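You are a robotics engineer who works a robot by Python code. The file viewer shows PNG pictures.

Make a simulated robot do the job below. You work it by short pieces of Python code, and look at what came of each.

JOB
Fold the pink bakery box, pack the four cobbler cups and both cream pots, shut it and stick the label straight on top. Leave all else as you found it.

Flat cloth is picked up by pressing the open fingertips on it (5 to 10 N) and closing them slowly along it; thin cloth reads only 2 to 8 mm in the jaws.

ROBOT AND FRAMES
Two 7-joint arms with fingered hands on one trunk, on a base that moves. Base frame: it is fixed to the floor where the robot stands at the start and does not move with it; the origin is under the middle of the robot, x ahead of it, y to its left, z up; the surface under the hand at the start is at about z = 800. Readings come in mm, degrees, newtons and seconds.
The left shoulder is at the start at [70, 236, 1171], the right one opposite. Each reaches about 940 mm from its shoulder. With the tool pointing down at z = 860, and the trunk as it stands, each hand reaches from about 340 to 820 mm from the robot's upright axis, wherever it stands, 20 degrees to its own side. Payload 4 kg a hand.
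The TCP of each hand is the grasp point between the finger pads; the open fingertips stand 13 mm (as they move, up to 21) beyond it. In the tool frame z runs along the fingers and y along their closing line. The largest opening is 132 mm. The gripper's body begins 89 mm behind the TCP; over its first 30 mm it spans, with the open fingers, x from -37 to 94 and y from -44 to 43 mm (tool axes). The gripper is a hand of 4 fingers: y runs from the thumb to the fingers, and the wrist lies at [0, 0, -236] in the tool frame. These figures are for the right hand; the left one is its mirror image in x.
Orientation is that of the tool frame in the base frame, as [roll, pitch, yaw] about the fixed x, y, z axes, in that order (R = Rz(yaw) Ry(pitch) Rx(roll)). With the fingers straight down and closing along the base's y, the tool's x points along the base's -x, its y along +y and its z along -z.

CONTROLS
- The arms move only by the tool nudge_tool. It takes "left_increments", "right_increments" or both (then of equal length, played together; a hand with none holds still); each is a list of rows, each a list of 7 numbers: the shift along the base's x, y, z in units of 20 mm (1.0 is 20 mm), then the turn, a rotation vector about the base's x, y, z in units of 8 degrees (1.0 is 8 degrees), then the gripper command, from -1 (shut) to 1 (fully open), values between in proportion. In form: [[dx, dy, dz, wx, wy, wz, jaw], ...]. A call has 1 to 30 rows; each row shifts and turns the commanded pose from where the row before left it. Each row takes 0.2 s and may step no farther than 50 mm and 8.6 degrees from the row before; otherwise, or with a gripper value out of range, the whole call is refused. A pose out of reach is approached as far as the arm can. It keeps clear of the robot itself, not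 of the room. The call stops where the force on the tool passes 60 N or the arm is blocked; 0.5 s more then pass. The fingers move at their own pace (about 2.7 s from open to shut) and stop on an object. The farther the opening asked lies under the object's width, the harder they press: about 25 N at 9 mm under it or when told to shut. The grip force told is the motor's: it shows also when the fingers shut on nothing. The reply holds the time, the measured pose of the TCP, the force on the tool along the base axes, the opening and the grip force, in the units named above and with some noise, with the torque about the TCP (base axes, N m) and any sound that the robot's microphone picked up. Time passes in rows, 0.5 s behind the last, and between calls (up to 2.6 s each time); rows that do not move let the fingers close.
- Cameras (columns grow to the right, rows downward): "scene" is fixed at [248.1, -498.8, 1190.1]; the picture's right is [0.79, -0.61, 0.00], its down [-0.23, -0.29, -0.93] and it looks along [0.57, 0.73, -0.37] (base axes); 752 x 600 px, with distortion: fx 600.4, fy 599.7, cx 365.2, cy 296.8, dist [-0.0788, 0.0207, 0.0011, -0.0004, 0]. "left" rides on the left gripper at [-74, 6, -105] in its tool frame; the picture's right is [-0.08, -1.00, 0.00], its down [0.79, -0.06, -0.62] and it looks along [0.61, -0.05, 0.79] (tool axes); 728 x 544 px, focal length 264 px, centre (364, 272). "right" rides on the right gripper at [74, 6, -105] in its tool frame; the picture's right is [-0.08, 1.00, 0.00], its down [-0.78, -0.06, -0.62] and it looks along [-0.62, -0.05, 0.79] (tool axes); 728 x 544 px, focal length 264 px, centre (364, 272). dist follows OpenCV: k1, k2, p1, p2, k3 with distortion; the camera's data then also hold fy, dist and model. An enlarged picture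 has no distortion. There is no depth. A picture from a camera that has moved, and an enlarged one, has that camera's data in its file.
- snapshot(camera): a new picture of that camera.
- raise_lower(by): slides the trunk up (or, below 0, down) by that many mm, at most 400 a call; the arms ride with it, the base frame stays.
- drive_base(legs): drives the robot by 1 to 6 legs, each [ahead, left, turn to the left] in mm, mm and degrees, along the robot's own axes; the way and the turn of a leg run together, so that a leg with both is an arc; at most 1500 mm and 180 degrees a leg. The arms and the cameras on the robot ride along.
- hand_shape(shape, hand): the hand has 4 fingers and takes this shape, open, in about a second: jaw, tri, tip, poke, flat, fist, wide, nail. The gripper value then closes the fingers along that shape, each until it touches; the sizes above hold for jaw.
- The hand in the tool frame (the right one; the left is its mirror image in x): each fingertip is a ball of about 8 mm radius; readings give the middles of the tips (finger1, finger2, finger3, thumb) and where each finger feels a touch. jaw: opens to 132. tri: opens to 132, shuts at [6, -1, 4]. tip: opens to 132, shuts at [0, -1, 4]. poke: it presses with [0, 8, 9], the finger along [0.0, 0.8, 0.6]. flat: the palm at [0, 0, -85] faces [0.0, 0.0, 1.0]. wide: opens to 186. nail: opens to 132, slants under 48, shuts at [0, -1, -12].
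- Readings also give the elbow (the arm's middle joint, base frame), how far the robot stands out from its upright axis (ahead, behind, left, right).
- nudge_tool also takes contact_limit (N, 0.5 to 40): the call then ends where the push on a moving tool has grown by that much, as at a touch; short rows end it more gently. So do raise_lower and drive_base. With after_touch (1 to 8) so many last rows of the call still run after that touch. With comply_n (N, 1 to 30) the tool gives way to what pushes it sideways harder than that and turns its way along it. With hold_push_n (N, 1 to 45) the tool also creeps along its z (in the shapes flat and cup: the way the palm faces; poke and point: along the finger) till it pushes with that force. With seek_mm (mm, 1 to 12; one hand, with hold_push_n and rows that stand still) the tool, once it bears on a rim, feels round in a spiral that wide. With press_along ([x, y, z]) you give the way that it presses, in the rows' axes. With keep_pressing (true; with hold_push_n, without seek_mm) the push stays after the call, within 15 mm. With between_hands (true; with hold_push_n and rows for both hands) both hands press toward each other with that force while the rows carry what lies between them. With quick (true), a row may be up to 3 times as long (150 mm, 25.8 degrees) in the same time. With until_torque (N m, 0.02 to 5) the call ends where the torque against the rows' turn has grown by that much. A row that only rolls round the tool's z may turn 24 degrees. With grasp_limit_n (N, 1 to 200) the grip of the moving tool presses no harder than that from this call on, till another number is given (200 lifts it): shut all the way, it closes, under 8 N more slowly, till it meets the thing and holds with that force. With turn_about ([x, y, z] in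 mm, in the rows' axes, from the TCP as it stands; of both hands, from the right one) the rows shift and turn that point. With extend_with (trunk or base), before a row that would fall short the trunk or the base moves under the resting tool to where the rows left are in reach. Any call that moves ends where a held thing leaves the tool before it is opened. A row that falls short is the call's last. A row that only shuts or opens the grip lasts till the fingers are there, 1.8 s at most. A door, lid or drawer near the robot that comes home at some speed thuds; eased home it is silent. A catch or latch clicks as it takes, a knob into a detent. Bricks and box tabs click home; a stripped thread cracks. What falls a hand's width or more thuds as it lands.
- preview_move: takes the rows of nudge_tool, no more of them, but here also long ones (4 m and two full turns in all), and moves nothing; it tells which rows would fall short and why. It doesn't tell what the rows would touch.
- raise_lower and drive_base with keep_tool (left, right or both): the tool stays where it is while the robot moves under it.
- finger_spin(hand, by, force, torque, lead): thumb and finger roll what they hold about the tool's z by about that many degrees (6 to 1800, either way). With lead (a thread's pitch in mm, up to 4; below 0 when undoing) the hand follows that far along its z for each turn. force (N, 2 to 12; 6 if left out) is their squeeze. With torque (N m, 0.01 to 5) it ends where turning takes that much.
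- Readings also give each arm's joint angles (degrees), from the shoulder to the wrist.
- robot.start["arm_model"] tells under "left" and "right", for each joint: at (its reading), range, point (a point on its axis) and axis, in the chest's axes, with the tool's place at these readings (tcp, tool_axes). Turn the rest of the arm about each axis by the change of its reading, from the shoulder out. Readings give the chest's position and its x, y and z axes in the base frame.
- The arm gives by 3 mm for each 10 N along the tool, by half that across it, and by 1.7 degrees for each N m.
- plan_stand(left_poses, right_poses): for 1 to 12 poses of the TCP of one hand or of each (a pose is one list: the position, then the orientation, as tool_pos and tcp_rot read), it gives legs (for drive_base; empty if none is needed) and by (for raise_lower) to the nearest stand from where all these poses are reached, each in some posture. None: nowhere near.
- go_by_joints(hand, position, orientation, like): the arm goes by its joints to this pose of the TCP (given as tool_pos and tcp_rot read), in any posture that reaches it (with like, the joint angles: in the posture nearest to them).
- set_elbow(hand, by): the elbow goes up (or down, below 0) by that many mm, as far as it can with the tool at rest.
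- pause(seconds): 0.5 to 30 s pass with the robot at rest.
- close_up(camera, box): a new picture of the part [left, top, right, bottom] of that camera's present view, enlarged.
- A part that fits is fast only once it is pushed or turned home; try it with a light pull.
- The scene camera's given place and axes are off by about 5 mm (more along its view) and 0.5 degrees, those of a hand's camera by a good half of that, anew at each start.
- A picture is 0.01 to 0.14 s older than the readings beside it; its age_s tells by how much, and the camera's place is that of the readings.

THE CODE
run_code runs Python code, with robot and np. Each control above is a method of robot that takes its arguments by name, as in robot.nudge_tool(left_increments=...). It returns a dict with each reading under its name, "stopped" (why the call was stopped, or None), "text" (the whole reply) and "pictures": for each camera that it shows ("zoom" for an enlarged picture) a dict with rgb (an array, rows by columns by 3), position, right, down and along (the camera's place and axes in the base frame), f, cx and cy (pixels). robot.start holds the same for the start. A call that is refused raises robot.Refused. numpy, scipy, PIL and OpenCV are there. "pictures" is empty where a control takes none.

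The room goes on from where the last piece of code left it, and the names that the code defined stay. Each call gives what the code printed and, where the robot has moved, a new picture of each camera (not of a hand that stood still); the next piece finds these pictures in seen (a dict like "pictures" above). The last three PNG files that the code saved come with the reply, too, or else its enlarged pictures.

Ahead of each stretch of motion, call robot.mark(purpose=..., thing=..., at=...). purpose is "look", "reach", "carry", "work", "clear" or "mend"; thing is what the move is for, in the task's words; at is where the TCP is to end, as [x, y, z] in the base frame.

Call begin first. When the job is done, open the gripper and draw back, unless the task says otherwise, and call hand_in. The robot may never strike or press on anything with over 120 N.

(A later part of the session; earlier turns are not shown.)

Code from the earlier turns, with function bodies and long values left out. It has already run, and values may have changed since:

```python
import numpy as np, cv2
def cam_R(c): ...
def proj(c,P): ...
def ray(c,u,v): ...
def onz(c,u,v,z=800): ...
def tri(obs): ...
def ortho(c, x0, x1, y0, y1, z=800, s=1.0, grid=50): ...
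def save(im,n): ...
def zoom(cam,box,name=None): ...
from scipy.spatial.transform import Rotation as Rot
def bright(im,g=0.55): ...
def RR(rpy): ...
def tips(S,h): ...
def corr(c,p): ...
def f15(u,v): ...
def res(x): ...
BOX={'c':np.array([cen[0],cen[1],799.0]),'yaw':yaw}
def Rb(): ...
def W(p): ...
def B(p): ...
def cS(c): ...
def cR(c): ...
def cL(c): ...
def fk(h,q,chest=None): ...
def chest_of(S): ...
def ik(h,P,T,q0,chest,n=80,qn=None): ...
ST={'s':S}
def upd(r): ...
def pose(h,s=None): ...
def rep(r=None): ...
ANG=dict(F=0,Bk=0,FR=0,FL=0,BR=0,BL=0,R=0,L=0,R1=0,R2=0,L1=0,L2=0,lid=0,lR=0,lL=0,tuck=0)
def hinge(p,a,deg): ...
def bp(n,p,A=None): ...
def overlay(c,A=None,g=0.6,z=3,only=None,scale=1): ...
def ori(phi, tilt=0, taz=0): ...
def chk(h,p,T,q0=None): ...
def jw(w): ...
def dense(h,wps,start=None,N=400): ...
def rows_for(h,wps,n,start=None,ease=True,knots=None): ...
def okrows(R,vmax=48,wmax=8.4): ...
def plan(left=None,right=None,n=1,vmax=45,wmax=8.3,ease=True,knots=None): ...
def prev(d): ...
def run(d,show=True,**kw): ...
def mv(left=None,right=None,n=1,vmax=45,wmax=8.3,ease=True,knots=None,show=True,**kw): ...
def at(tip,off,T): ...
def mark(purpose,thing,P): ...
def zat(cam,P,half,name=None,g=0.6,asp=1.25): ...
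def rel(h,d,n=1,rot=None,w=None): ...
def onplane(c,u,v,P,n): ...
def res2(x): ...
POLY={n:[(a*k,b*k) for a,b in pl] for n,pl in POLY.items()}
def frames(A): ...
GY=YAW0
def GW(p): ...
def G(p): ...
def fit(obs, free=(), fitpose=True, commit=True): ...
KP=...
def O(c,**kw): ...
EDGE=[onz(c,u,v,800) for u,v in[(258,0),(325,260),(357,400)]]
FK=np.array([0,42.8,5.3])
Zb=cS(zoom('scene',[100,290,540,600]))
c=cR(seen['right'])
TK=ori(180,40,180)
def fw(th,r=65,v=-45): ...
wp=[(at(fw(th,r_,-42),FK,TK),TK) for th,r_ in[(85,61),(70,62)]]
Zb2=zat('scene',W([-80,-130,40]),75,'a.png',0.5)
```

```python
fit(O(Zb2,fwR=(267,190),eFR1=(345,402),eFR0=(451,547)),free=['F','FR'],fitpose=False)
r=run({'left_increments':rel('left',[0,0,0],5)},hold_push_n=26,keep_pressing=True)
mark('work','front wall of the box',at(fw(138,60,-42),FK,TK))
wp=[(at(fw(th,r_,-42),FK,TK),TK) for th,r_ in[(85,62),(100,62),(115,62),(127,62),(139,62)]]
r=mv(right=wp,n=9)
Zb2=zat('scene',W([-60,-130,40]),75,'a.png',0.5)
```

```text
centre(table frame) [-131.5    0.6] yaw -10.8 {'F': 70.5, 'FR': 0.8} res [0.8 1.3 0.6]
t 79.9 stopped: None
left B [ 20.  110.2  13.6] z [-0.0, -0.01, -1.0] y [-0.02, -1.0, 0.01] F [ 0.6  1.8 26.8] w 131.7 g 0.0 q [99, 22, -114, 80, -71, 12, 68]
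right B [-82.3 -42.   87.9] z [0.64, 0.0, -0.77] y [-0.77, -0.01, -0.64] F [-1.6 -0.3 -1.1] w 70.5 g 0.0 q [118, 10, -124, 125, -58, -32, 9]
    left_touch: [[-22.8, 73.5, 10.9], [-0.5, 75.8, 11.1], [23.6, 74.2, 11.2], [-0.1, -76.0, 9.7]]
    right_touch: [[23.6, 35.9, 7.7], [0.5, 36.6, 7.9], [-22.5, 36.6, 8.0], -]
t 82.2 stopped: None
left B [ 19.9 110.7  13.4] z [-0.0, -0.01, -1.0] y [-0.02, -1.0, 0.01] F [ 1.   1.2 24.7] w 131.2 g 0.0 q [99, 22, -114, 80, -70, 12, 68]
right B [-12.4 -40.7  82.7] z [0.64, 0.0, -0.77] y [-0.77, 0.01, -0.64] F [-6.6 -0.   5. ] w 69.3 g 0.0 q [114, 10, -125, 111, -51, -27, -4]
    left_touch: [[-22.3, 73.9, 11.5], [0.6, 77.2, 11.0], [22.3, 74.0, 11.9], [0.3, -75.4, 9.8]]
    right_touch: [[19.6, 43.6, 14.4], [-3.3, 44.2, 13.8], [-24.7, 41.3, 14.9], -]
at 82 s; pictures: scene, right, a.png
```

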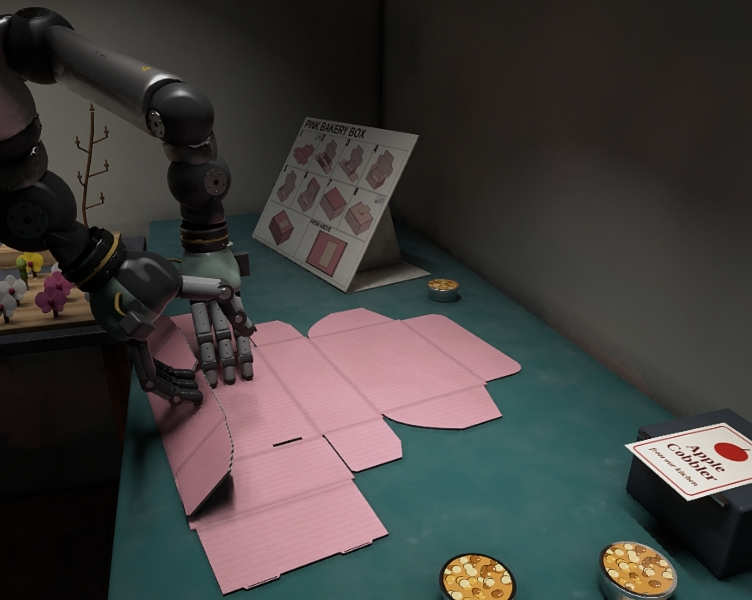

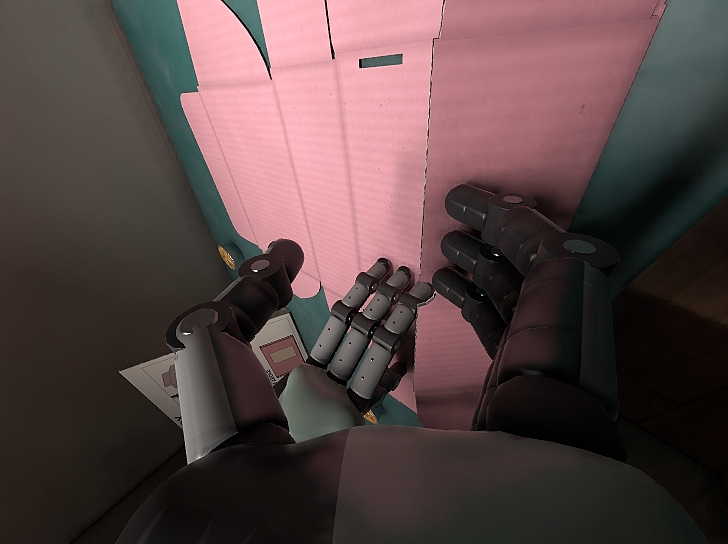

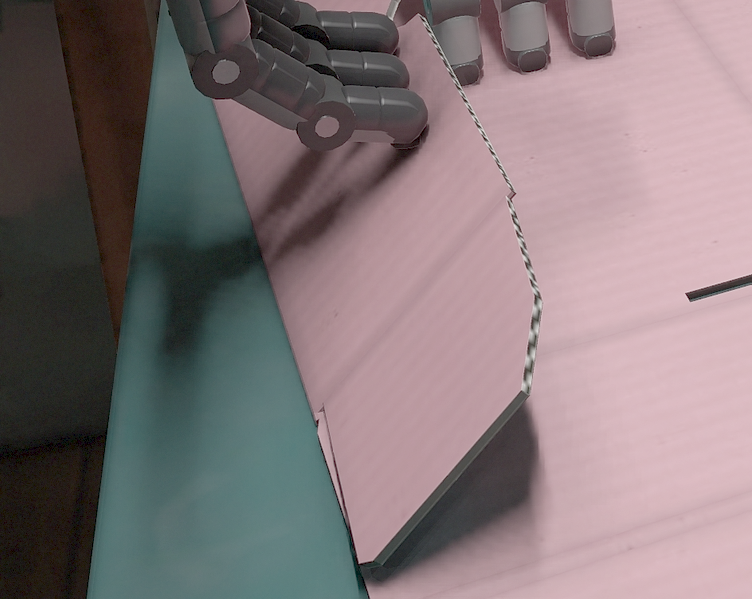

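```python
ANG['F']=135
fit(O(Zb2,fwR=(516,194),eFR1=(530,396),eFR0=(378,567)),free=['F','FR'],fitpose=False)
wp=[(at(fw(th,r_,-42),FK,TK),TK) for th,r_ in[(125,62),(110,62),(98,62),(86,62)]]
r=mv(right=wp,n=7)
r=upd(robot.pause(seconds=0.5)); rep()
Zb2=zat('scene',W([-80,-130,40]),75,'a.png',0.5)
```

```text
centre(table frame) [-131.5    0.6] yaw -10.8 {'F': 138.0, 'FR': -4.0} res [2.1 2.5 1.7]
t 84.8 stopped: None
left B [ 19.9 110.2  13.6] z [-0.0, -0.01, -1.0] y [-0.02, -1.0, 0.01] F [ 0.6  0.6 25. ] w 131.3 g 0.0 q [99, 22, -114, 81, -70, 12, 68]
right B [-58.9 -44.5  92.4] z [0.64, -0.0, -0.76] y [-0.76, 0.01, -0.64] F [-1.5  0.4  0.7] w 70.5 g 0.0 q [117, 11, -124, 121, -56, -31, 4]
    left_touch: [[-22.4, 73.7, 11.9], [-0.4, 76.0, 10.4], [22.8, 75.7, 11.6], [0.1, -76.0, 10.7]]
    right_touch: [[23.7, 37.0, 11.0], [-0.6, 37.6, 10.4], [-23.4, 37.8, 9.7], -]
t 85.3 stopped: None
left B [ 20.  110.7  13.5] z [-0.01, -0.01, -1.0] y [-0.02, -1.0, 0.01] F [ 0.7  1.9 26.7] w 131.6 g 0.2 q [99, 22, -114, 80, -70, 12, 68]
right B [-58.7 -44.5  92.1] z [0.64, -0.0, -0.76] y [-0.76, 0.01, -0.64] F [-1.   0.1  0.5] w 70.3 g 0.0 q [117, 11, -124, 121, -56, -31, 4]
    left_touch: [[-22.6, 74.3, 10.5], [-0.3, 75.3, 10.9], [23.2, 74.5, 10.7], [0.3, -76.1, 9.4]]
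    right_touch: [[23.4, 38.1, 10.2], [-0.7, 38.1, 10.8], [-23.5, 37.6, 9.1], -]
at 85 s; pictures: scene, right, a.png
```

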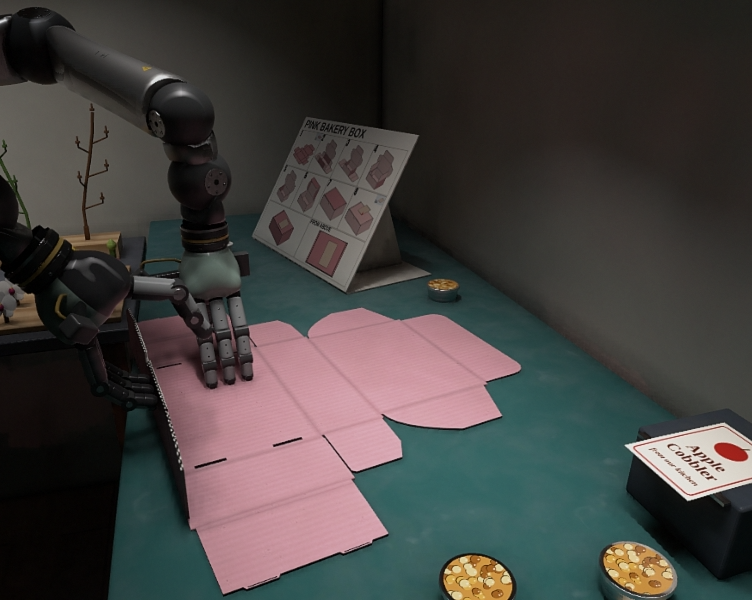

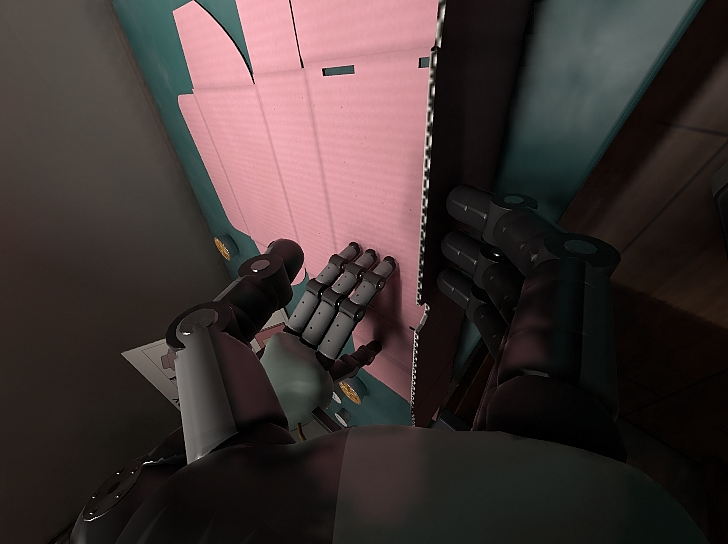

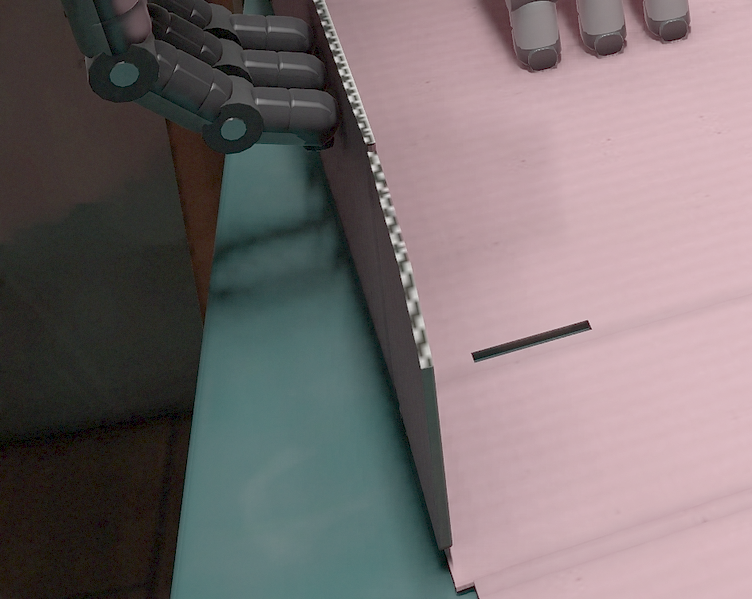

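```python
TV=ori(180,0,180); THB=np.array([0,-76,4.])
mark('reach','front right ear of the box',at([-118,-172,48],THB,TV))
wp=[(at(fw(60,64,-42),FK,TK),TK,70),(at([-160,-80,70],FK,ori(180,30,180)),ori(180,30,180),100)]
r=mv(right=wp,n=6)
Zb2=zat('scene',W([-80,-130,40]),75,'a.png',0.5)
print(B(tips(r,'right')))
```

```text
t 87.0 stopped: None
left B [ 19.9 110.7  13.6] z [-0.0, -0.01, -1.0] y [-0.02, -1.0, 0.01] F [ 0.1  2.3 26.6] w 131.8 g 0.1 q [99, 23, -114, 81, -70, 12, 68]
right B [-126.8  -78.    96.5] z [0.5, 0.01, -0.86] y [-0.86, -0.01, -0.5] F [ 0.4  0.8 -0.3] w 96.9 g 0.1 q [121, 19, -122, 131, -58, -21, 4]
    left_touch: [[-23.1, 73.8, 10.4], [0.2, 75.6, 10.9], [22.8, 75.2, 11.3], [-0.7, -77.0, 9.8]]
[[-174.7 -101.6   63.2]
 [-174.6  -78.3   62.3]
 [-174.3  -55.9   62.4]
 [ -74.1  -77.2  123. ]]
at 87 s; pictures: scene, right, a.png
```

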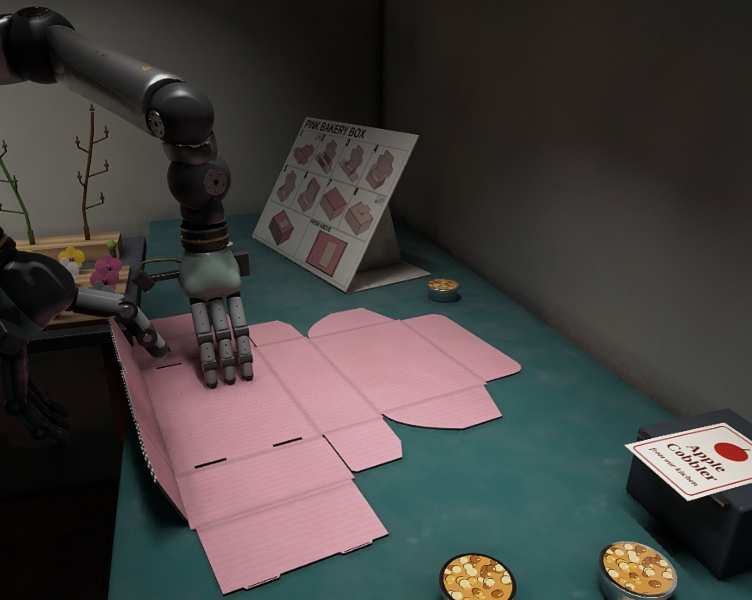

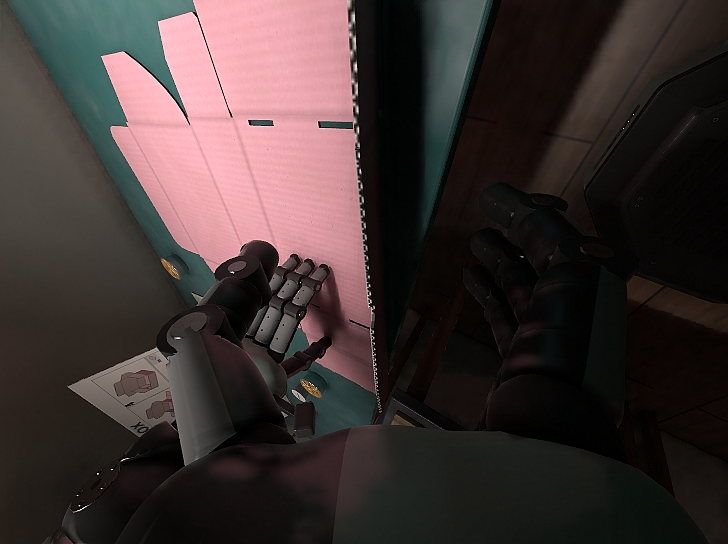

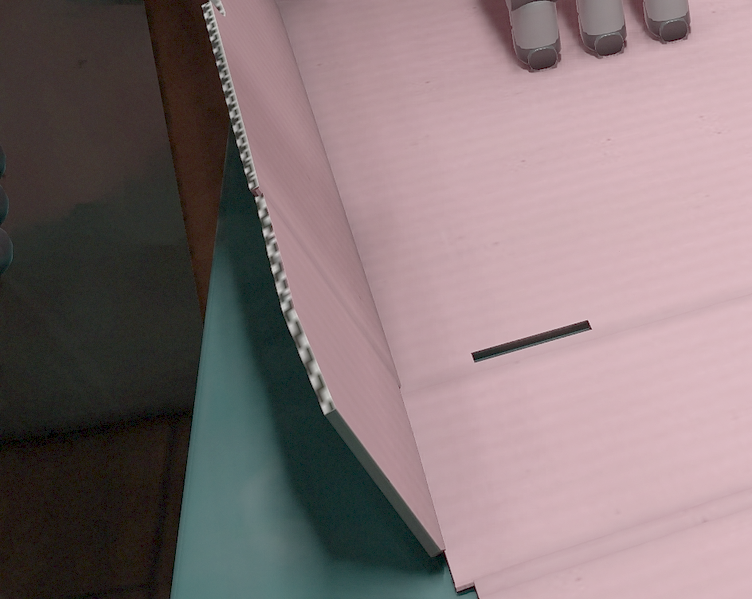

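```python
ANG['F']=70
fit(O(Zb2,fwR=(262,192),eFR1=(333,410),eFR0=(445,551)),free=['F','FR'],fitpose=False)
FJT={0:[(42,-41),(24,-12),(8,5)],70:[(53.5,-46),(50,-14),(43,5.3)],132:[(57.3,-48),(69.1,-16.5),(74,5)]}
TJT={0:[(-48,-38),(-25,-12),(-10,4)],70:[(-61,-46),(-51.3,-15),(-45,4)],132:[(-58.5,-46),(-71.4,-15.3),(-76,4)]}
def jt(tab,w):
    ks=sorted(tab);a=np.array([tab[k] for k in ks],float)
    return np.array([[np.interp(w,ks,a[:,i,j]) for j in range(2)] for i in range(3)])
def hand_spheres(h,w):
    L=[]
    def seg(n,a,b,r0,r1,k):
        for t in np.linspace(0,1,k): L.append((n,*(np.array(a)*(1-t)+np.array(b)*t),r0*(1-t)+r1*t))
    for nm,x,base,tab in[('f1',23,(29,-88),FJT),('f2',0,(29,-88),FJT),('f3',-23,(29,-88),FJT),('th',0,(-34,-82),TJT)]:
        J=jt(tab,w);P=[(x,*base)]+[(x,*j) for j in J];e=1 if nm=='th' else 0
        seg(nm+'prox',P[0],P[1],10.5+e,11+e,7);seg(nm+'mid',P[1],P[2],10+e,9.5+e,5);seg(nm+'dist',P[2],np.array(P[3])*.75+np.array(P[2])*.25,9.5+e,8.2,3);L.append((nm+'tip',*P[3],8.3))
    for x in(-15,0,15):
        for y in(-21,0,21): L.append(('palm',x,y,-112,25))
    L+=[('palm',0,0,-135,40),('ring',0,0,-165,40),('neck',0,0,-195,32),('wrist',0,0,-240,50)]
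    for z in(-124,-134,-144): 
        for x in(-42,-54): L.append(('block',x,0,z,11))
    L+=[('cam',81,6,-113,17),('cam',62,6,-121,10),('cam',48,6,-123,10),('cam',66,6,-140,6)]
    n=[l[0] for l in L];A=np.array([l[1:] for l in L],float)
    if h=='left':A[:,0]*=-1
    return n,A[:,:3],A[:,3]
def polydist(Q,pl):
    pl=np.array(pl,float);q=Q[:,:2];a=pl;b=np.roll(pl,-1,0);ab=b-a
    t=np.clip(((q[:,None]-a)*ab).sum(2)/(ab*ab).sum(1),0,1);d=np.linalg.norm(q[:,None]-(a+t[...,None]*ab),axis=2).min(1)
    cr=(ab[:,0]*(q[:,None,1]-a[:,1])-ab[:,1]*(q[:,None,0]-a[:,0]));ins=(cr>=0).all(1)|(cr<=0).all(1)
    d[ins]=0;return np.hypot(d,np.maximum(abs(Q[:,2]-1.5)-1.5,0))
EK=np.polyfit(G(EDGE)[:,1],G(EDGE)[:,0],1)
OBS={'cup1':(GW([37,-349,0]),32,28),'cup2':(GW([160,-377,0]),32,28),'cup3':(GW([-119,375,0]),32,28),'cup4':(GW([255,252,0]),32,28),'pot1':(GW([-79,465,0]),25,28),'pot2':(GW([-100,585,0]),25,28)}
def clear(h,P,T,w,A=None,thr=6,skip=(),other=None):
    n,C,R_=hand_spheres(h,w);X=P+C@T.T;Xb=B(X);fr=frames(A or ANG);out={}
    def note(k,d):
        for i in np.where(d<thr)[0]:
            kk=(k,n[i]);out[kk]=min(out.get(kk,99),d[i])
    for k,pl in POLY.items():
        if k in skip:continue
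        M=fr[k];note(k,polydist((Xb-M[:3,3])@M[:3,:3],pl)-R_)
    g=G(X);e=np.polyval(EK,g[:,1])-g[:,0]
    note('table',np.hypot(np.maximum(e,0),np.maximum(np.maximum(g[:,2],-35-g[:,2]),0))-R_)
    for k,(c,r,hh) in OBS.items():
        if k in skip:continue
        note(k,np.hypot(np.maximum(np.linalg.norm(X[:,:2]-c[:2],axis=1)-r,0),np.maximum(X[:,2]-c[2]-hh,0))-R_)
    dd=np.maximum(np.maximum(np.array([236,-386,0])-g,g-np.array([372,-266,75])),0);note('disp',np.linalg.norm(dd,axis=1)-R_)
    if other:
        h2,P2,T2,w2=other;n2,C2,R2=hand_spheres(h2,w2);X2=P2+C2@T2.T
        note('hand',(np.linalg.norm(X[:,None]-X2,axis=2)-R2).min(1)-R_-20)
    best={}
    for (k,m),d in out.items(): best.setdefault(k,[]).append((round(float(d),1),m))
    return {k:sorted(v)[:3] for k,v in best.items()}
c=cS(robot.snapshot(camera='scene')['pictures']['scene']); Zv=cS(zoom('scene',[0,130,330,460])); im=bright(Zv['rgb']).copy()
for h,w in(('left',132),('right',100)):
    p,T=pose(h);n,C,R_=hand_spheres(h,w)
    for X,r_ in zip(p+C@T.T,R_):
        uv=proj(Zv,X)[0];cv2.circle(im,(int(uv[0]),int(uv[1])),int(r_*Zv['f']/((X-Zv['position'])@Zv['along'])),(0,255,0),1)
save(im,'a.png')
```

```text
centre(table frame) [-131.5    0.6] yaw -10.8 {'F': 69.5, 'FR': -0.4} res [0.7 1.4 0.7]
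at 87 s; pictures: a.png
```

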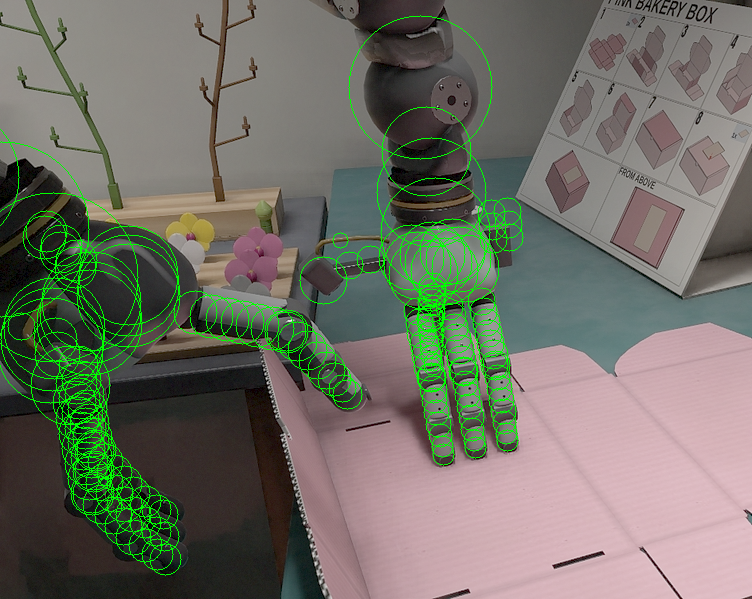

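```python
_hs=hand_spheres
def hand_spheres(h,w):
    n,C,R_=_hs(h,w);n=np.array(n);C[n=='block',2]+=12;R_[n=='ring']=35;R_[n=='wrist']=45;return list(n),C,R_
def tipoff(w,d='th'):
    return np.r_[0,jt(TJT if d=='th' else FJT,w)[2]]
def oriv(wd,y):
    z=-np.array(wd,float);z/=np.linalg.norm(z);y=np.array(y,float);y=y-z*(y@z);y/=np.linalg.norm(y);return Rb()@np.c_[np.cross(y,z),y,z]
def bw(th,r,v,psi,a,lag=0,w=70):
    t=np.radians(th);er=np.array([np.cos(t),0,np.sin(t)]);n=np.array([-np.sin(t),0,np.cos(t)]);psi,a=np.radians([psi,a])
    wd=np.cos(a)*(np.cos(psi)*np.array([0,1,0])+np.sin(psi)*er)+np.sin(a)*n
    t2=np.radians(th-lag);T=oriv(wd,[-np.sin(t2),0,np.cos(t2)])
    tip=np.array([80,v,1.5])+r*er-10*n
    return at(tip,tipoff(w),T),T
keep=dict(BOX)
BOX['c']=GW([-196,-20,0]);BOX['yaw']=-20.2
TRH=ori(180,15,180);PRH=at([-20,35,11],tipoff(100),TRH)
chk('right',B(PRH),TRH)
q=ST['s']['left_joint angles']
KEY=[(20,68,106,16,16,0),(40,68,106,16,14,0),(60,67,106,19,8,5),(75,66,106,23,0,10),(90,65,106,27,-8,14),(105,64,106,28,-14,22),(120,64,106,27,-20,33),(135,64,106,24,-25,46)]
for k_ in KEY:
    P,T=bw(*k_);A=dict(ANG,Bk=k_[0]);q=chk('left',B(P),T,q)
    print('   ',k_[0],clear('left',P,T,70,A,other=('right',PRH,TRH,100)),'| R',clear('right',PRH,TRH,100,A,skip=('base',)))
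BOX.update(keep)
```

```text
right [-79.  35.  -1.] q [ 101   -1 -114  105  -67  -10   13] err 0.0 0.0 margin 17 elbow [-130. -216.  426.]
left [130.  98.  56.] q [  78   28 -106   41  -34   76   16] err 0.0 0.0 margin 39 elbow [-141.  355.  300.]
    20 {'Bk': [(-0.3, np.str_('thdist')), (0.2, np.str_('thmid')), (0.2, np.str_('thtip'))], 'lid': [(2.7, np.str_('thdist')), (4.2, np.str_('thtip')), (5.8, np.str_('thmid'))], 'BL': [(-1.2, np.str_('thdist')), (-1.2, np.str_('thmid')), (0.7, np.str_('thprox'))], 'lL': [(2.1, np.str_('thdist')), (2.1, np.str_('thmid')), (5.4, np.str_('thprox'))], 'table': [(6.0, np.str_('thdist')), (6.0, np.str_('thmid'))]} | R {'table': [(2.7, np.str_('thtip'))]}
left [108.  99.  70.] q [ 73  40 -88  61 -43  57  -6] err 0.0 0.0 margin 41 elbow [-178.  421.  291.]
    40 {'Bk': [(0.1, np.str_('thdist')), (0.2, np.str_('thtip')), (0.8, np.str_('thmid'))], 'lid': [(3.0, np.str_('thdist')), (4.2, np.str_('thtip'))], 'BL': [(-0.5, np.str_('thdist')), (-0.5, np.str_('thmid')), (1.5, np.str_('thprox'))], 'lL': [(2.6, np.str_('thdist')), (2.6, np.str_('thmid'))]} | R {'table': [(2.7, np.str_('thtip'))]}
left [ 85. 103.  79.] q [ 70  45 -82  70 -44  52 -20] err 0.0 0.0 margin 40 elbow [-200.  448.  284.]
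    60 {'Bk': [(0.2, np.str_('thtip')), (1.2, np.str_('thdist')), (2.5, np.str_('thmid'))], 'lid': [(4.3, np.str_('thdist')), (5.0, np.str_('thtip'))], 'BL': [(1.6, np.str_('thdist')), (1.6, np.str_('thmid')), (4.9, np.str_('thprox'))], 'lL': [(4.4, np.str_('thdist')), (4.5, np.str_('thmid'))]} | R {'table': [(2.7, np.str_('thtip'))]}
left [ 66. 107.  82.] q [ 72  46 -85  72 -48  53 -31] err 0.0 0.0 margin 36 elbow [-200.  451.  296.]
    75 {'Bk': [(0.2, np.str_('thtip')), (1.9, np.str_('thdist')), (4.7, np.str_('thmid'))], 'lid': [(5.7, np.str_('thdist')), (5.8, np.str_('thtip'))], 'BL': [(3.3, np.str_('thdist')), (4.2, np.str_('thmid'))], 'lL': [(5.7, np.str_('palm')), (6.0, np.str_('thdist'))]} | R {'table': [(2.7, np.str_('thtip'))]}
left [ 47. 111.  80.] q [ 75  48 -88  76 -50  51 -41] err 0.0 0.0 margin 34 elbow [-202.  458.  309.]
    90 {'Bk': [(0.2, np.str_('thtip')), (2.5, np.str_('thdist'))], 'BL': [(5.0, np.str_('thdist'))], 'lL': [(-5.1, np.str_('block')), (-1.7, np.str_('palm'))]} | R {'table': [(2.7, np.str_('thtip'))]}
left [ 29. 111.  75.] q [ 74  51 -85  83 -50  44 -44] err 0.0 0.0 margin 34 elbow [-217.  474.  308.]
    105 {'Bk': [(0.2, np.str_('thtip')), (2.9, np.str_('thdist'))], 'lL': [(-5.3, np.str_('palm')), (-0.4, np.str_('block'))]} | R {'table': [(2.7, np.str_('thtip'))]}
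left [ 12. 111.  68.] q [ 71  54 -82  90 -50  38 -46] err 0.0 0.0 margin 34 elbow [-234.  488.  303.]
    120 {'Bk': [(0.2, np.str_('thtip')), (3.2, np.str_('thdist'))], 'lL': [(-7.0, np.str_('palm')), (-3.2, np.str_('f3prox'))]} | R {'table': [(2.7, np.str_('thtip'))]}
left [ -3. 110.  58.] q [ 66  57 -78  96 -48  32 -46] err 0.0 0.0 margin 36 elbow [-252.  500.  293.]
    135 {'Bk': [(0.2, np.str_('thtip')), (3.4, np.str_('thdist'))], 'lL': [(-10.7, np.str_('f3prox')), (-6.6, np.str_('f2prox')), (1.2, np.str_('palm'))]} | R {'lid': [(3.6, np.str_('ring')), (5.0, np.str_('palm'))], 'tuck': [(-23.9, np.str_('wrist')), (-17.0, np.str_('neck')), (-5.0, np.str_('ring'))], 'table': [(2.7, np.str_('thtip'))]}
at 87 s; pictures: none, as the robot has not moved
```

```python
def Gdir(v): return Rot.from_euler('z',GY,degrees=True).as_matrix()@np.array(v,float)
TGT={'c':GW([-196,-20,0]),'yaw':-20.2}
keep=dict(BOX);BOX.update(TGT)
PI,TI=bw(0,68,106,16,18);PI=PI+[0,0,23]
PIh=PI+Rb()@[22,125,45]
BOX.update(keep)
def wallpt(r,v=0,th=None):
    t=np.radians(ANG['F'] if th is None else th);return np.array([-80,v,1.5])+r*np.array([-np.cos(t),0,np.sin(t)])
TP=ori(180,20,180);PP=at(wallpt(52),[0,-1,5],TP)
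pl,Tl=pose('left')
Tm=Rot.from_rotvec(Rot.from_matrix(TI@Tl.T).as_rotvec()*0.45).as_matrix()@Tl
Lw=[(pl+[0,0,25],Tl,132),((pl+PIh)/2+[0,0,55],Tm,70),(PIh,TI,70)]
Rw=[(at(wallpt(105,-35),[0,-1,5],TP),TP,70),(at(wallpt(88),[0,-1,5],TP),TP,50),(PP,TP,40)]
d=plan(left=Lw,right=Rw);prev(d);n=len(d['left_increments'])
for i,((p,T),(p2,T2)) in enumerate(zip(rows_for('left',Lw,n)[1],rows_for('right',Rw,n)[1])):
    wl=(d['left_increments'][i][6]+1)*66;wr=(d['right_increments'][i][6]+1)*66
    print(i,clear('left',p,T,wl,other=('right',p2,T2,wr)),clear('right',p2,T2,wr))
```

```text
12 rows: left hand would fall short: row 11, 12 (row 11: the arm is stretched; short by 9.0 mm and 6.0 degrees; no clear posture reaches the last pose from here; it does with the base 100.0 mm ahead and 0.0 to the left; it does with the tool turned by [13.0, -18.0, 20.0] degrees about the base axes; with extend_with the robot looks for a place from which the rows are in reach)
left fingertips at the last pose, as now bent (base frame): [[625.0, 252.0, 960.0], [643.0, 238.0, 960.0], [662.0, 224.0, 960.0], [673.0, 278.0, 818.0]]
right fingertips at the last pose, as now bent (base frame): [[339.0, 111.0,
0 {} {}
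1 {} {}
2 {} {}
3 {} {}
4 {} {}
5 {} {}
6 {} {}
7 {} {}
8 {} {}
9 {} {}
10 {} {}
11 {} {}
at 87 s; pictures: scene
```

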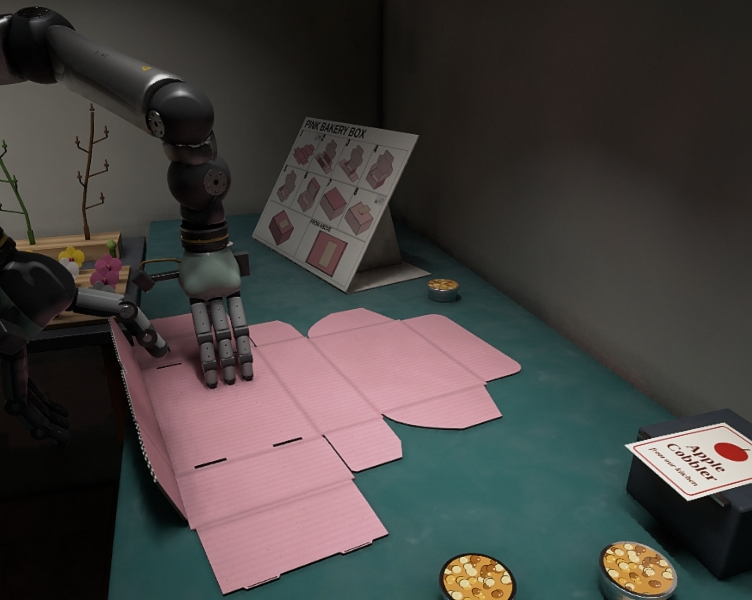

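```python
ch=chest_of(ST['s']);ch2=(ch[0]+ch[1][:,0]*75,ch[1])
for P,T in((PI,TI),(PIh,TI)): 
    q,ep,er,m,el=ik('left',P,T,ST['s']['left_joint angles'],ch2);print(q.round(),ep,er,m)
mark('reach','front wall of the box',PP)
r=upd(robot.drive_base(legs=[[75,0,0]],keep_tool='both'));rep()
pl,Tl=pose('left')
Lw=[(pl+[0,0,25],Tl,132),((pl+PIh)/2+[0,0,55],Tm,70),(PIh,TI,70)]
d=plan(left=Lw,right=Rw,n=14);prev(d)
Zb=cS(zoom('scene',[100,290,540,600])); save(overlay(Zb),'a.png')
```

```text
[  78.   34. -103.   53.  -44.   75.   26.] 3.06111178766429e-13 3.6525986485986104e-14 40.203044777691915
[  85.   39. -120.   44.  -12.   94.   49.] 1.2710574864626038e-13 2.1886577846333647e-14 21.16396680337121
t 89.5 stopped: None
left B [ 19.6 110.4  13.6] z [-0.0, -0.01, -1.0] y [-0.02, -1.0, 0.01] F [ 3.8  0.9 25.5] w 131.7 g 0.0 q [99, 30, -111, 100, -72, 5, 79]
right B [-127.3  -78.    96. ] z [0.5, 0.01, -0.86] y [-0.86, -0.01, -0.5] F [ 0.4 -0.2  0.6] w 99.5 g 0.0 q [123, 13, -120, 143, -64, -24, 24]
    left_touch: [[-22.3, 74.2, 11.0], [-0.6, 74.9, 11.2], [22.7, 75.6, 10.5], [0.6, -76.3, 9.9]]
14 rows: every row is in reach
left fingertips at the last pose, as now bent (base frame): [[624.0, 252.0, 960.0], [642.0, 239.0, 960.0], [661.0, 225.0, 960.0], [671.0, 278.0, 818.0]]
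right fingertips at the last pose, as now bent (base frame): [[339.0, 112.0, 830.0], [343.0, 135.0, 830.0], [348.0, 157.0, 830.0], [451.0, 114.0, 871.0]]
at 90 s; pictures: scene, a.png
```

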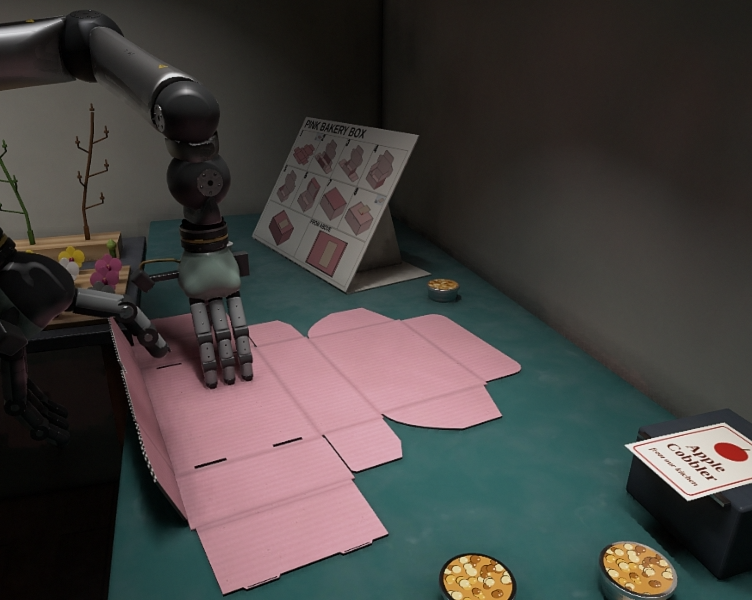

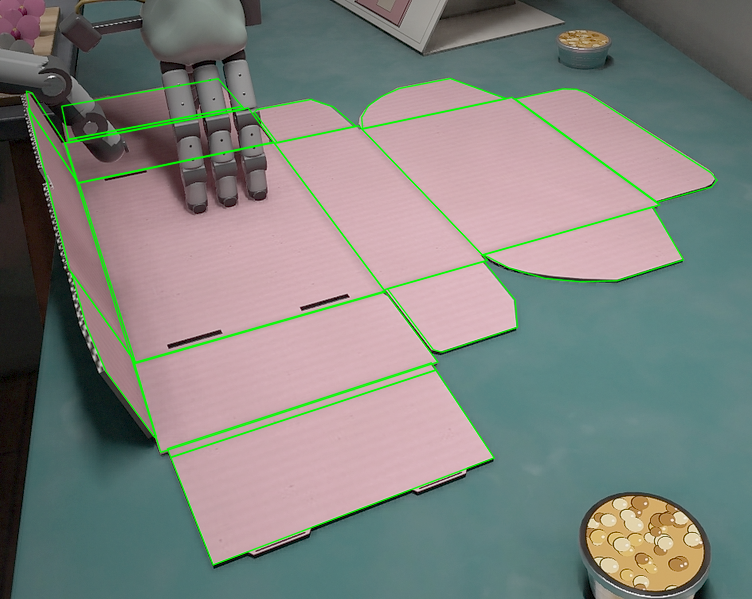

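```python
r=run(d,show=False)
r=run({'right_increments':[[0,0,0,0,0,0,-1.0]]*2},grasp_limit_n=14)
print(r['right_fingertips'])
Zb=cS(zoom('scene',[90,190,540,600])); save(overlay(Zb),'a.png')
```

```text
t 96.0 stopped: None
left B [133.9 184.   91.5] z [-0.41, -0.85, -0.32] y [-0.14, -0.29, 0.95] F [-0.4 -0.9  0.8] w 70.6 g 0.1 q [86, 34, -124, 38, -38, 97, 24]
right B [-101.5   -0.8   54.8] z [0.34, 0.0, -0.94] y [-0.94, -0.0, -0.34] F [-0.3 -0.7 -1.2] w 0.3 g 14.1 q [117, 2, -118, 125, -60, -11, 17]
    right_touch: [[22.4, -1.3, 5.6], [0.0, -0.3, 4.0], [-22.6, -0.9, 5.9], [-0.5, -3.7, 2.7]]
[[23.0, 5.5, 5.3], [0.3, 6.5, 4.1], [-23.0, 4.6, 4.7], [-0.4, -9.5, 2.7]]
at 96 s; pictures: scene, right, left, a.png
```

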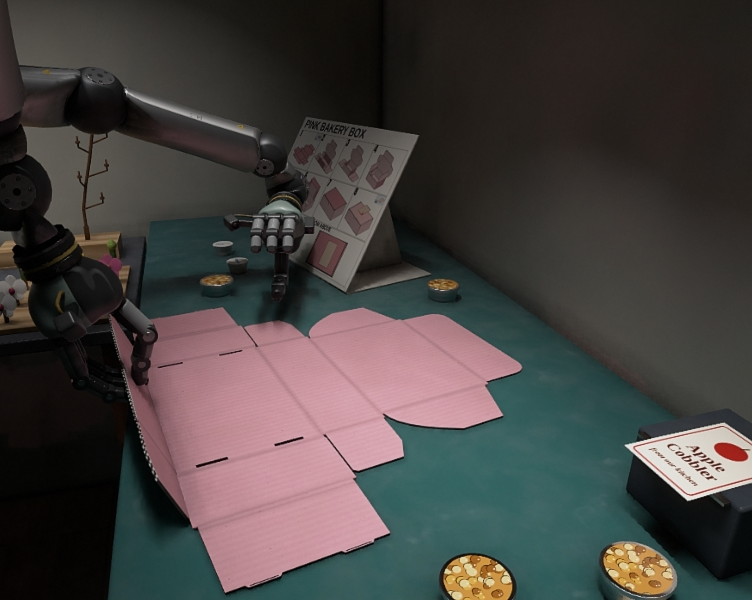

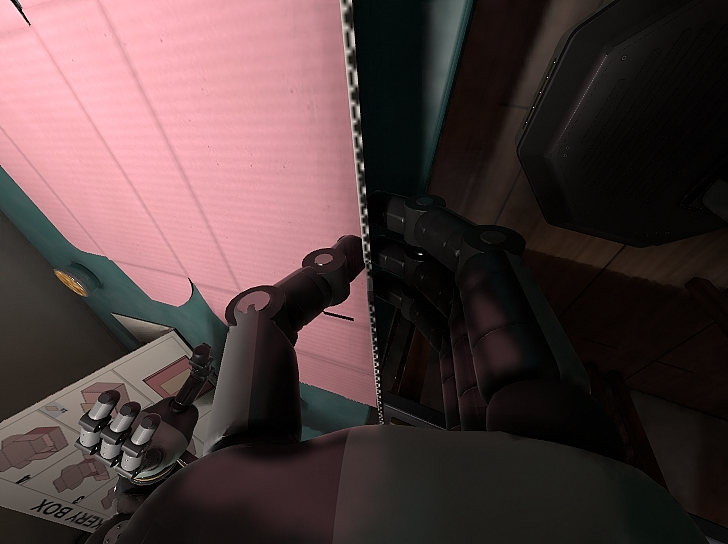

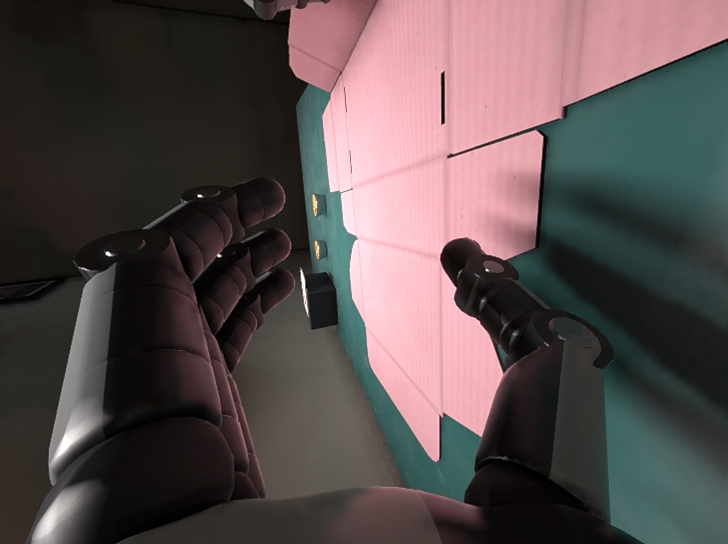

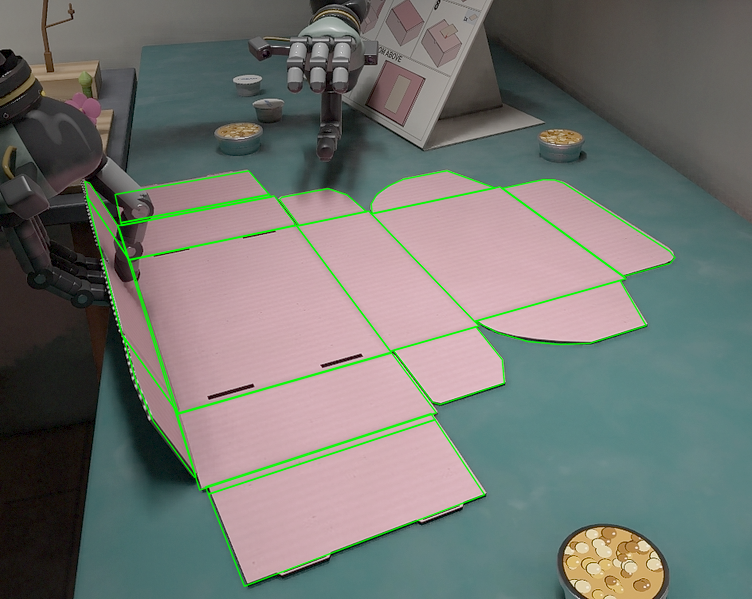

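```python
p,T=pose('right'); pb=B(p); Tb=Rb().T@T
FK0=(pb.copy(),Tb.copy())
BOX.update(TGT)
def lifted(h):
    ang=np.degrees(np.arcsin(h/458.)); Rp=Rot.from_euler('y',ang,degrees=True).as_matrix()
    hp=np.array([-80,0,0.]); return W(hp+[0,0,h]+Rp@(pb-hp)),Rb()@Rp@Tb
P1_,T1_=lifted(14);P2_,T2_=lifted(80)
mark('carry','pink bakery box',P2_)
d=plan(right=[(p+[0,0,5],T),(P1_,T1_),(P2_,T2_)],vmax=16);prev(d)
r=run(d)
Zb=cS(zoom('scene',[20,190,500,600])); save(bright(Zb['rgb']),'a.png')
cl=cL(robot.snapshot(camera='left')['pictures']['left'])
```

```text
15 rows: every row is in reach
right fingertips at the last pose, as now bent (base frame): [[330.0, 122.0, 932.0], [336.0, 144.0, 933.0], [346.0, 165.0, 932.0], [351.0, 139.0, 936.0]]
t 99.4 stopped: None
left B [167.4 221.8  91.6] z [-0.27, -0.91, -0.32] y [-0.09, -0.31, 0.95] F [-1.1  0.7 -0.1] w 70.6 g 0.0 q [87, 34, -124, 39, -38, 97, 24]
right B [-90.5   1.3 138.6] z [0.17, -0.01, -0.98] y [-0.98, -0.0, -0.17] F [ 0.2 -0.3  0. ] w 0.2 g 14.0 q [125, 6, -104, 128, -66, 13, 29]
    right_touch: [[22.4, -1.8, 4.9], [-0.4, -0.9, 4.2], [-22.4, 0.0, 4.8], [-0.2, -4.5, 2.8]]
at 99 s; pictures: scene, right, a.png
```

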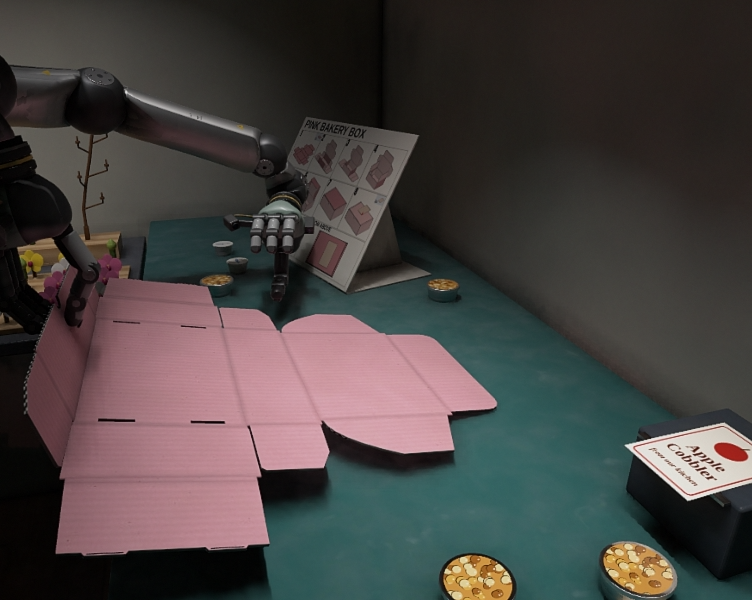

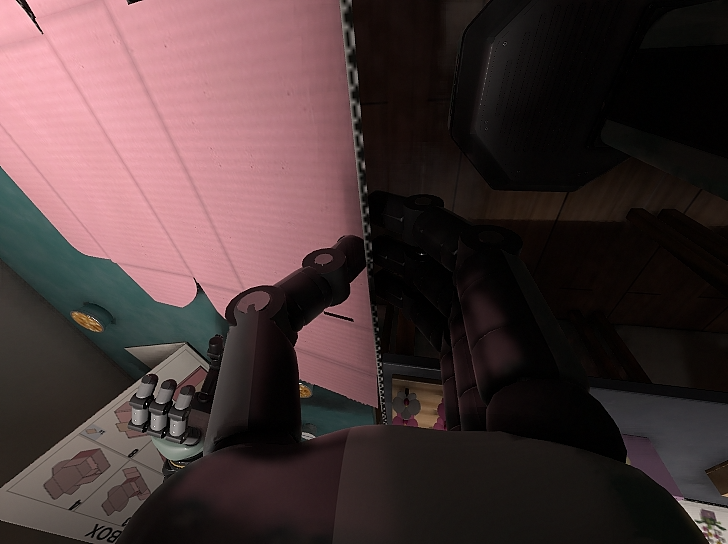

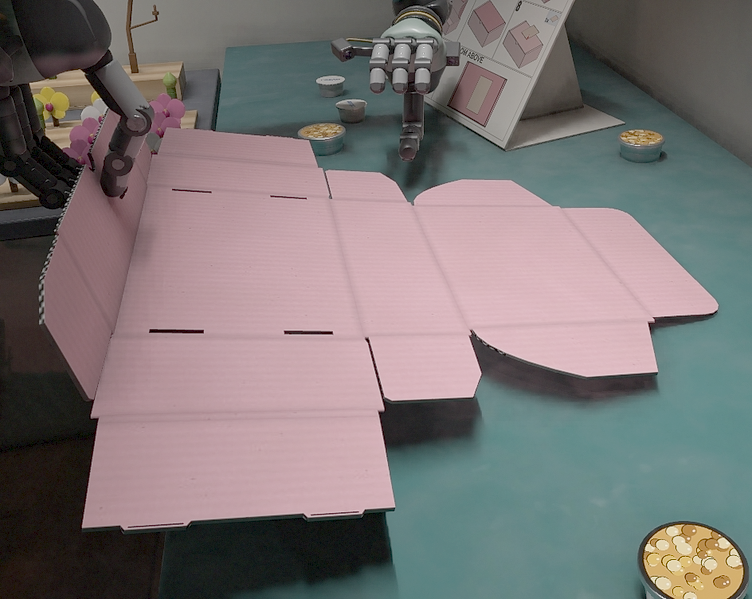

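```python
save(bright(cv2.resize(cl['rgb'],None,fx=1.5,fy=1.5,interpolation=cv2.INTER_CUBIC)),'a.png')
Zl=cS(zoom('scene',[200,280,360,380])); save(bright(Zl['rgb']),'b.png')
```

```text
at 99 s; pictures: a.png, b.png
```

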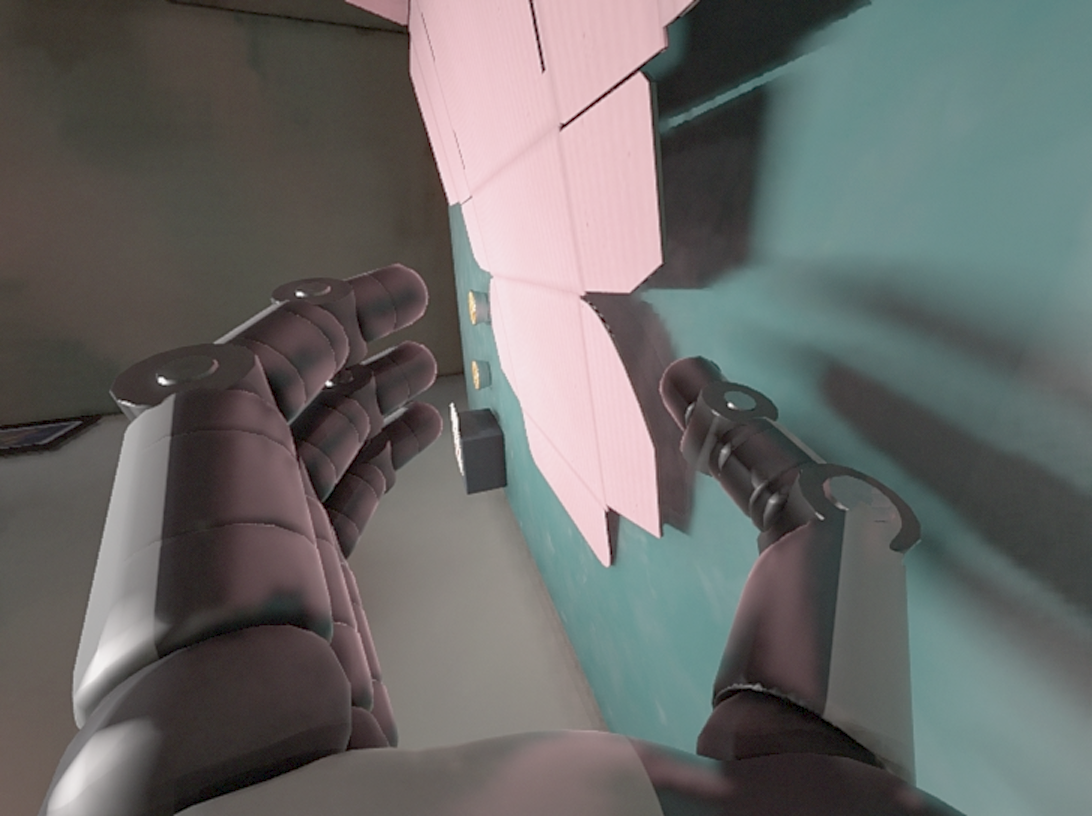

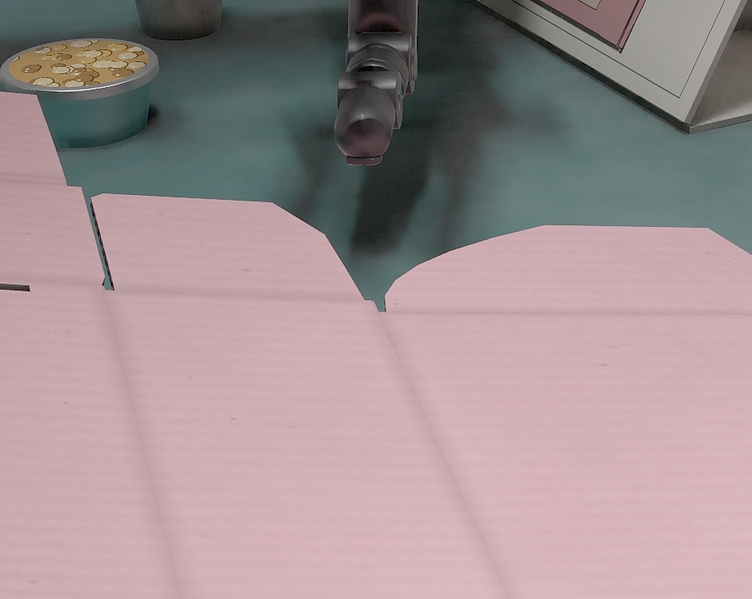

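```python
for n,a,b in[('apex',(380,312),(582,295)),('e1',(273,203),(659,263)),('e2',(325,235),(630,292)),('baseBL',(109,290),(560,127)),('lf1',(545,225),(653,448)),('lf2',(708,228),(659,535))]:
    p,e=tri([(Zl,*a),(cl,*f15(*b))]);print(n,B(p),e)
import itertools
def minclear(h,P,T,w,A,skip=(),other=None,ign=()):
    c=clear(h,P,T,w,A,thr=15,skip=skip,other=other);m=15
    for k_,v in c.items():
        for d_,nm in v:
            if not any(str(nm).startswith(i) for i in ign): m=min(m,d_)
    return m
for th,lags in[(90,(0,8,16)),(105,(10,18,26)),(120,(22,30,38)),(135,(36,44,52))]:
    out=[]
    for psi,a,lag in itertools.product((16,20,24,28),(0,-8,-16,-24,-32),lags):
        P,T=bw(th,62,110,psi,a,lag);out.append((minclear('left',P,T,70,dict(ANG,Bk=th),skip=('Bk',),ign=('thd','tht','thm')),psi,a,lag))
    print(th,sorted(out,reverse=True)[:6])
```

```text
apex [154.3 115.9  35.7] [np.float64(0.2), np.float64(0.2)]
e1 [134.5 195.7  40.5] [np.float64(0.2), np.float64(0.2)]
e2 [147.1 171.9  37.8] [np.float64(0.1), np.float64(0.1)]
baseBL [ 77.8 122.   50.9] [np.float64(1.0), np.float64(1.0)]
lf1 [219.3 184.2  26.9] [np.float64(0.2), np.float64(0.2)]
lf2 [273.9 185.1  18.3] [np.float64(0.1), np.float64(0.1)]
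90 [(15, 24, 0, 0), (15, 24, -8, 0), (15, 24, -24, 0), (15, 24, -32, 0), (15, 20, 0, 16), (15, 20, -8, 8)]
105 [(15, 20, -24, 10), (15, 16, -32, 10), (14.1, 16, -24, 18), (13.6, 16, -16, 26), (13.2, 16, -8, 26), (13.1, 20, -16, 10)]
120 [(11.1, 20, -16, 22), (9.7, 16, -16, 30), (9.5, 16, -24, 22), (7.1, 20, -16, 30), (6.3, 20, -8, 30), (5.9, 20, -24, 22)]
135 [(1.0, 20, -16, 36), (-0.6, 24, -16, 36), (-3.4, 24, -8, 44), (-3.6, 16, -16, 36), (-3.7, 20, -8, 52), (-4.4, 16, -16, 44)]
at 99 s; pictures: none, as the robot has not moved
```

```python
BOX['c']=W([0,2,0])
PI,TI=bw(25,65,107,16,14)
to=tipoff(70); tipI=B(PI+TI@to); print(tipI)
mark('reach','back wall of the box',PI)
r=mv(left=[(at([171,212,23],to,TI),TI),(at([157,160,20],to,TI),TI),(PI,TI)],vmax=22)
mark('work','back wall of the box',W(pb))
P0_,T0_=lifted(0);P1_,T1_=lifted(40)
r=mv(right=[(P1_,T1_),(P0_+[0,0,-1],T0_)],vmax=14)
print(B(tips(r,'left')))
Zb=cS(zoom('scene',[20,190,500,600])); save(bright(Zb['rgb']),'a.png')
```

```text
[143.1 107.   19.9]
t 103.0 stopped: None
left B [120.   99.5  59.7] z [-0.15, -0.93, -0.33] y [-0.47, -0.23, 0.85] F [ 2.4  1.3 -0.5] w 71.0 g 0.1 q [74, 48, -95, 75, -34, 58, 14]
right B [-91.6  -1.4 137.6] z [0.17, -0.01, -0.98] y [-0.98, 0.0, -0.17] F [-1.8 -2.1  0. ] w 0.2 g 13.7 q [125, 6, -104, 128, -66, 13, 29]
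    left_touch: [-, -, -, [-6.0, -45.7, -53.3]]
    right_touch: [[23.5, -0.8, 5.8], [0.5, 0.4, 6.0], [-22.9, -0.8, 6.4], [-0.2, -4.2, 1.4]]
t 105.2 stopped: None
left B [120.2  99.7  59.8] z [-0.15, -0.93, -0.33] y [-0.47, -0.23, 0.85] F [3.4 1.9 0.2] w 69.7 g 0.2 q [74, 48, -95, 75, -34, 58, 14]
right B [-101.8   -2.1   54.3] z [0.33, 0.0, -0.94] y [-0.94, -0.0, -0.33] F [-2.4 -2.2 -0.2] w 0.2 g 13.4 q [118, -5, -113, 132, -66, -10, 42]
    left_touch: [-, -, -, [-5.9, -47.5, -52.0]]
    right_touch: [[23.4, 0.8, 6.0], [0.5, 0.0, 6.3], [-23.0, -1.2, 7.1], [-0.8, -3.6, 2.0]]
[[ 79.7  91.5  84.9]
 [ 99.9  85.   95.3]
 [118.9  78.8 104.8]
 [140.9 107.3  20.1]]
at 105 s; pictures: scene, right, left, a.png
```

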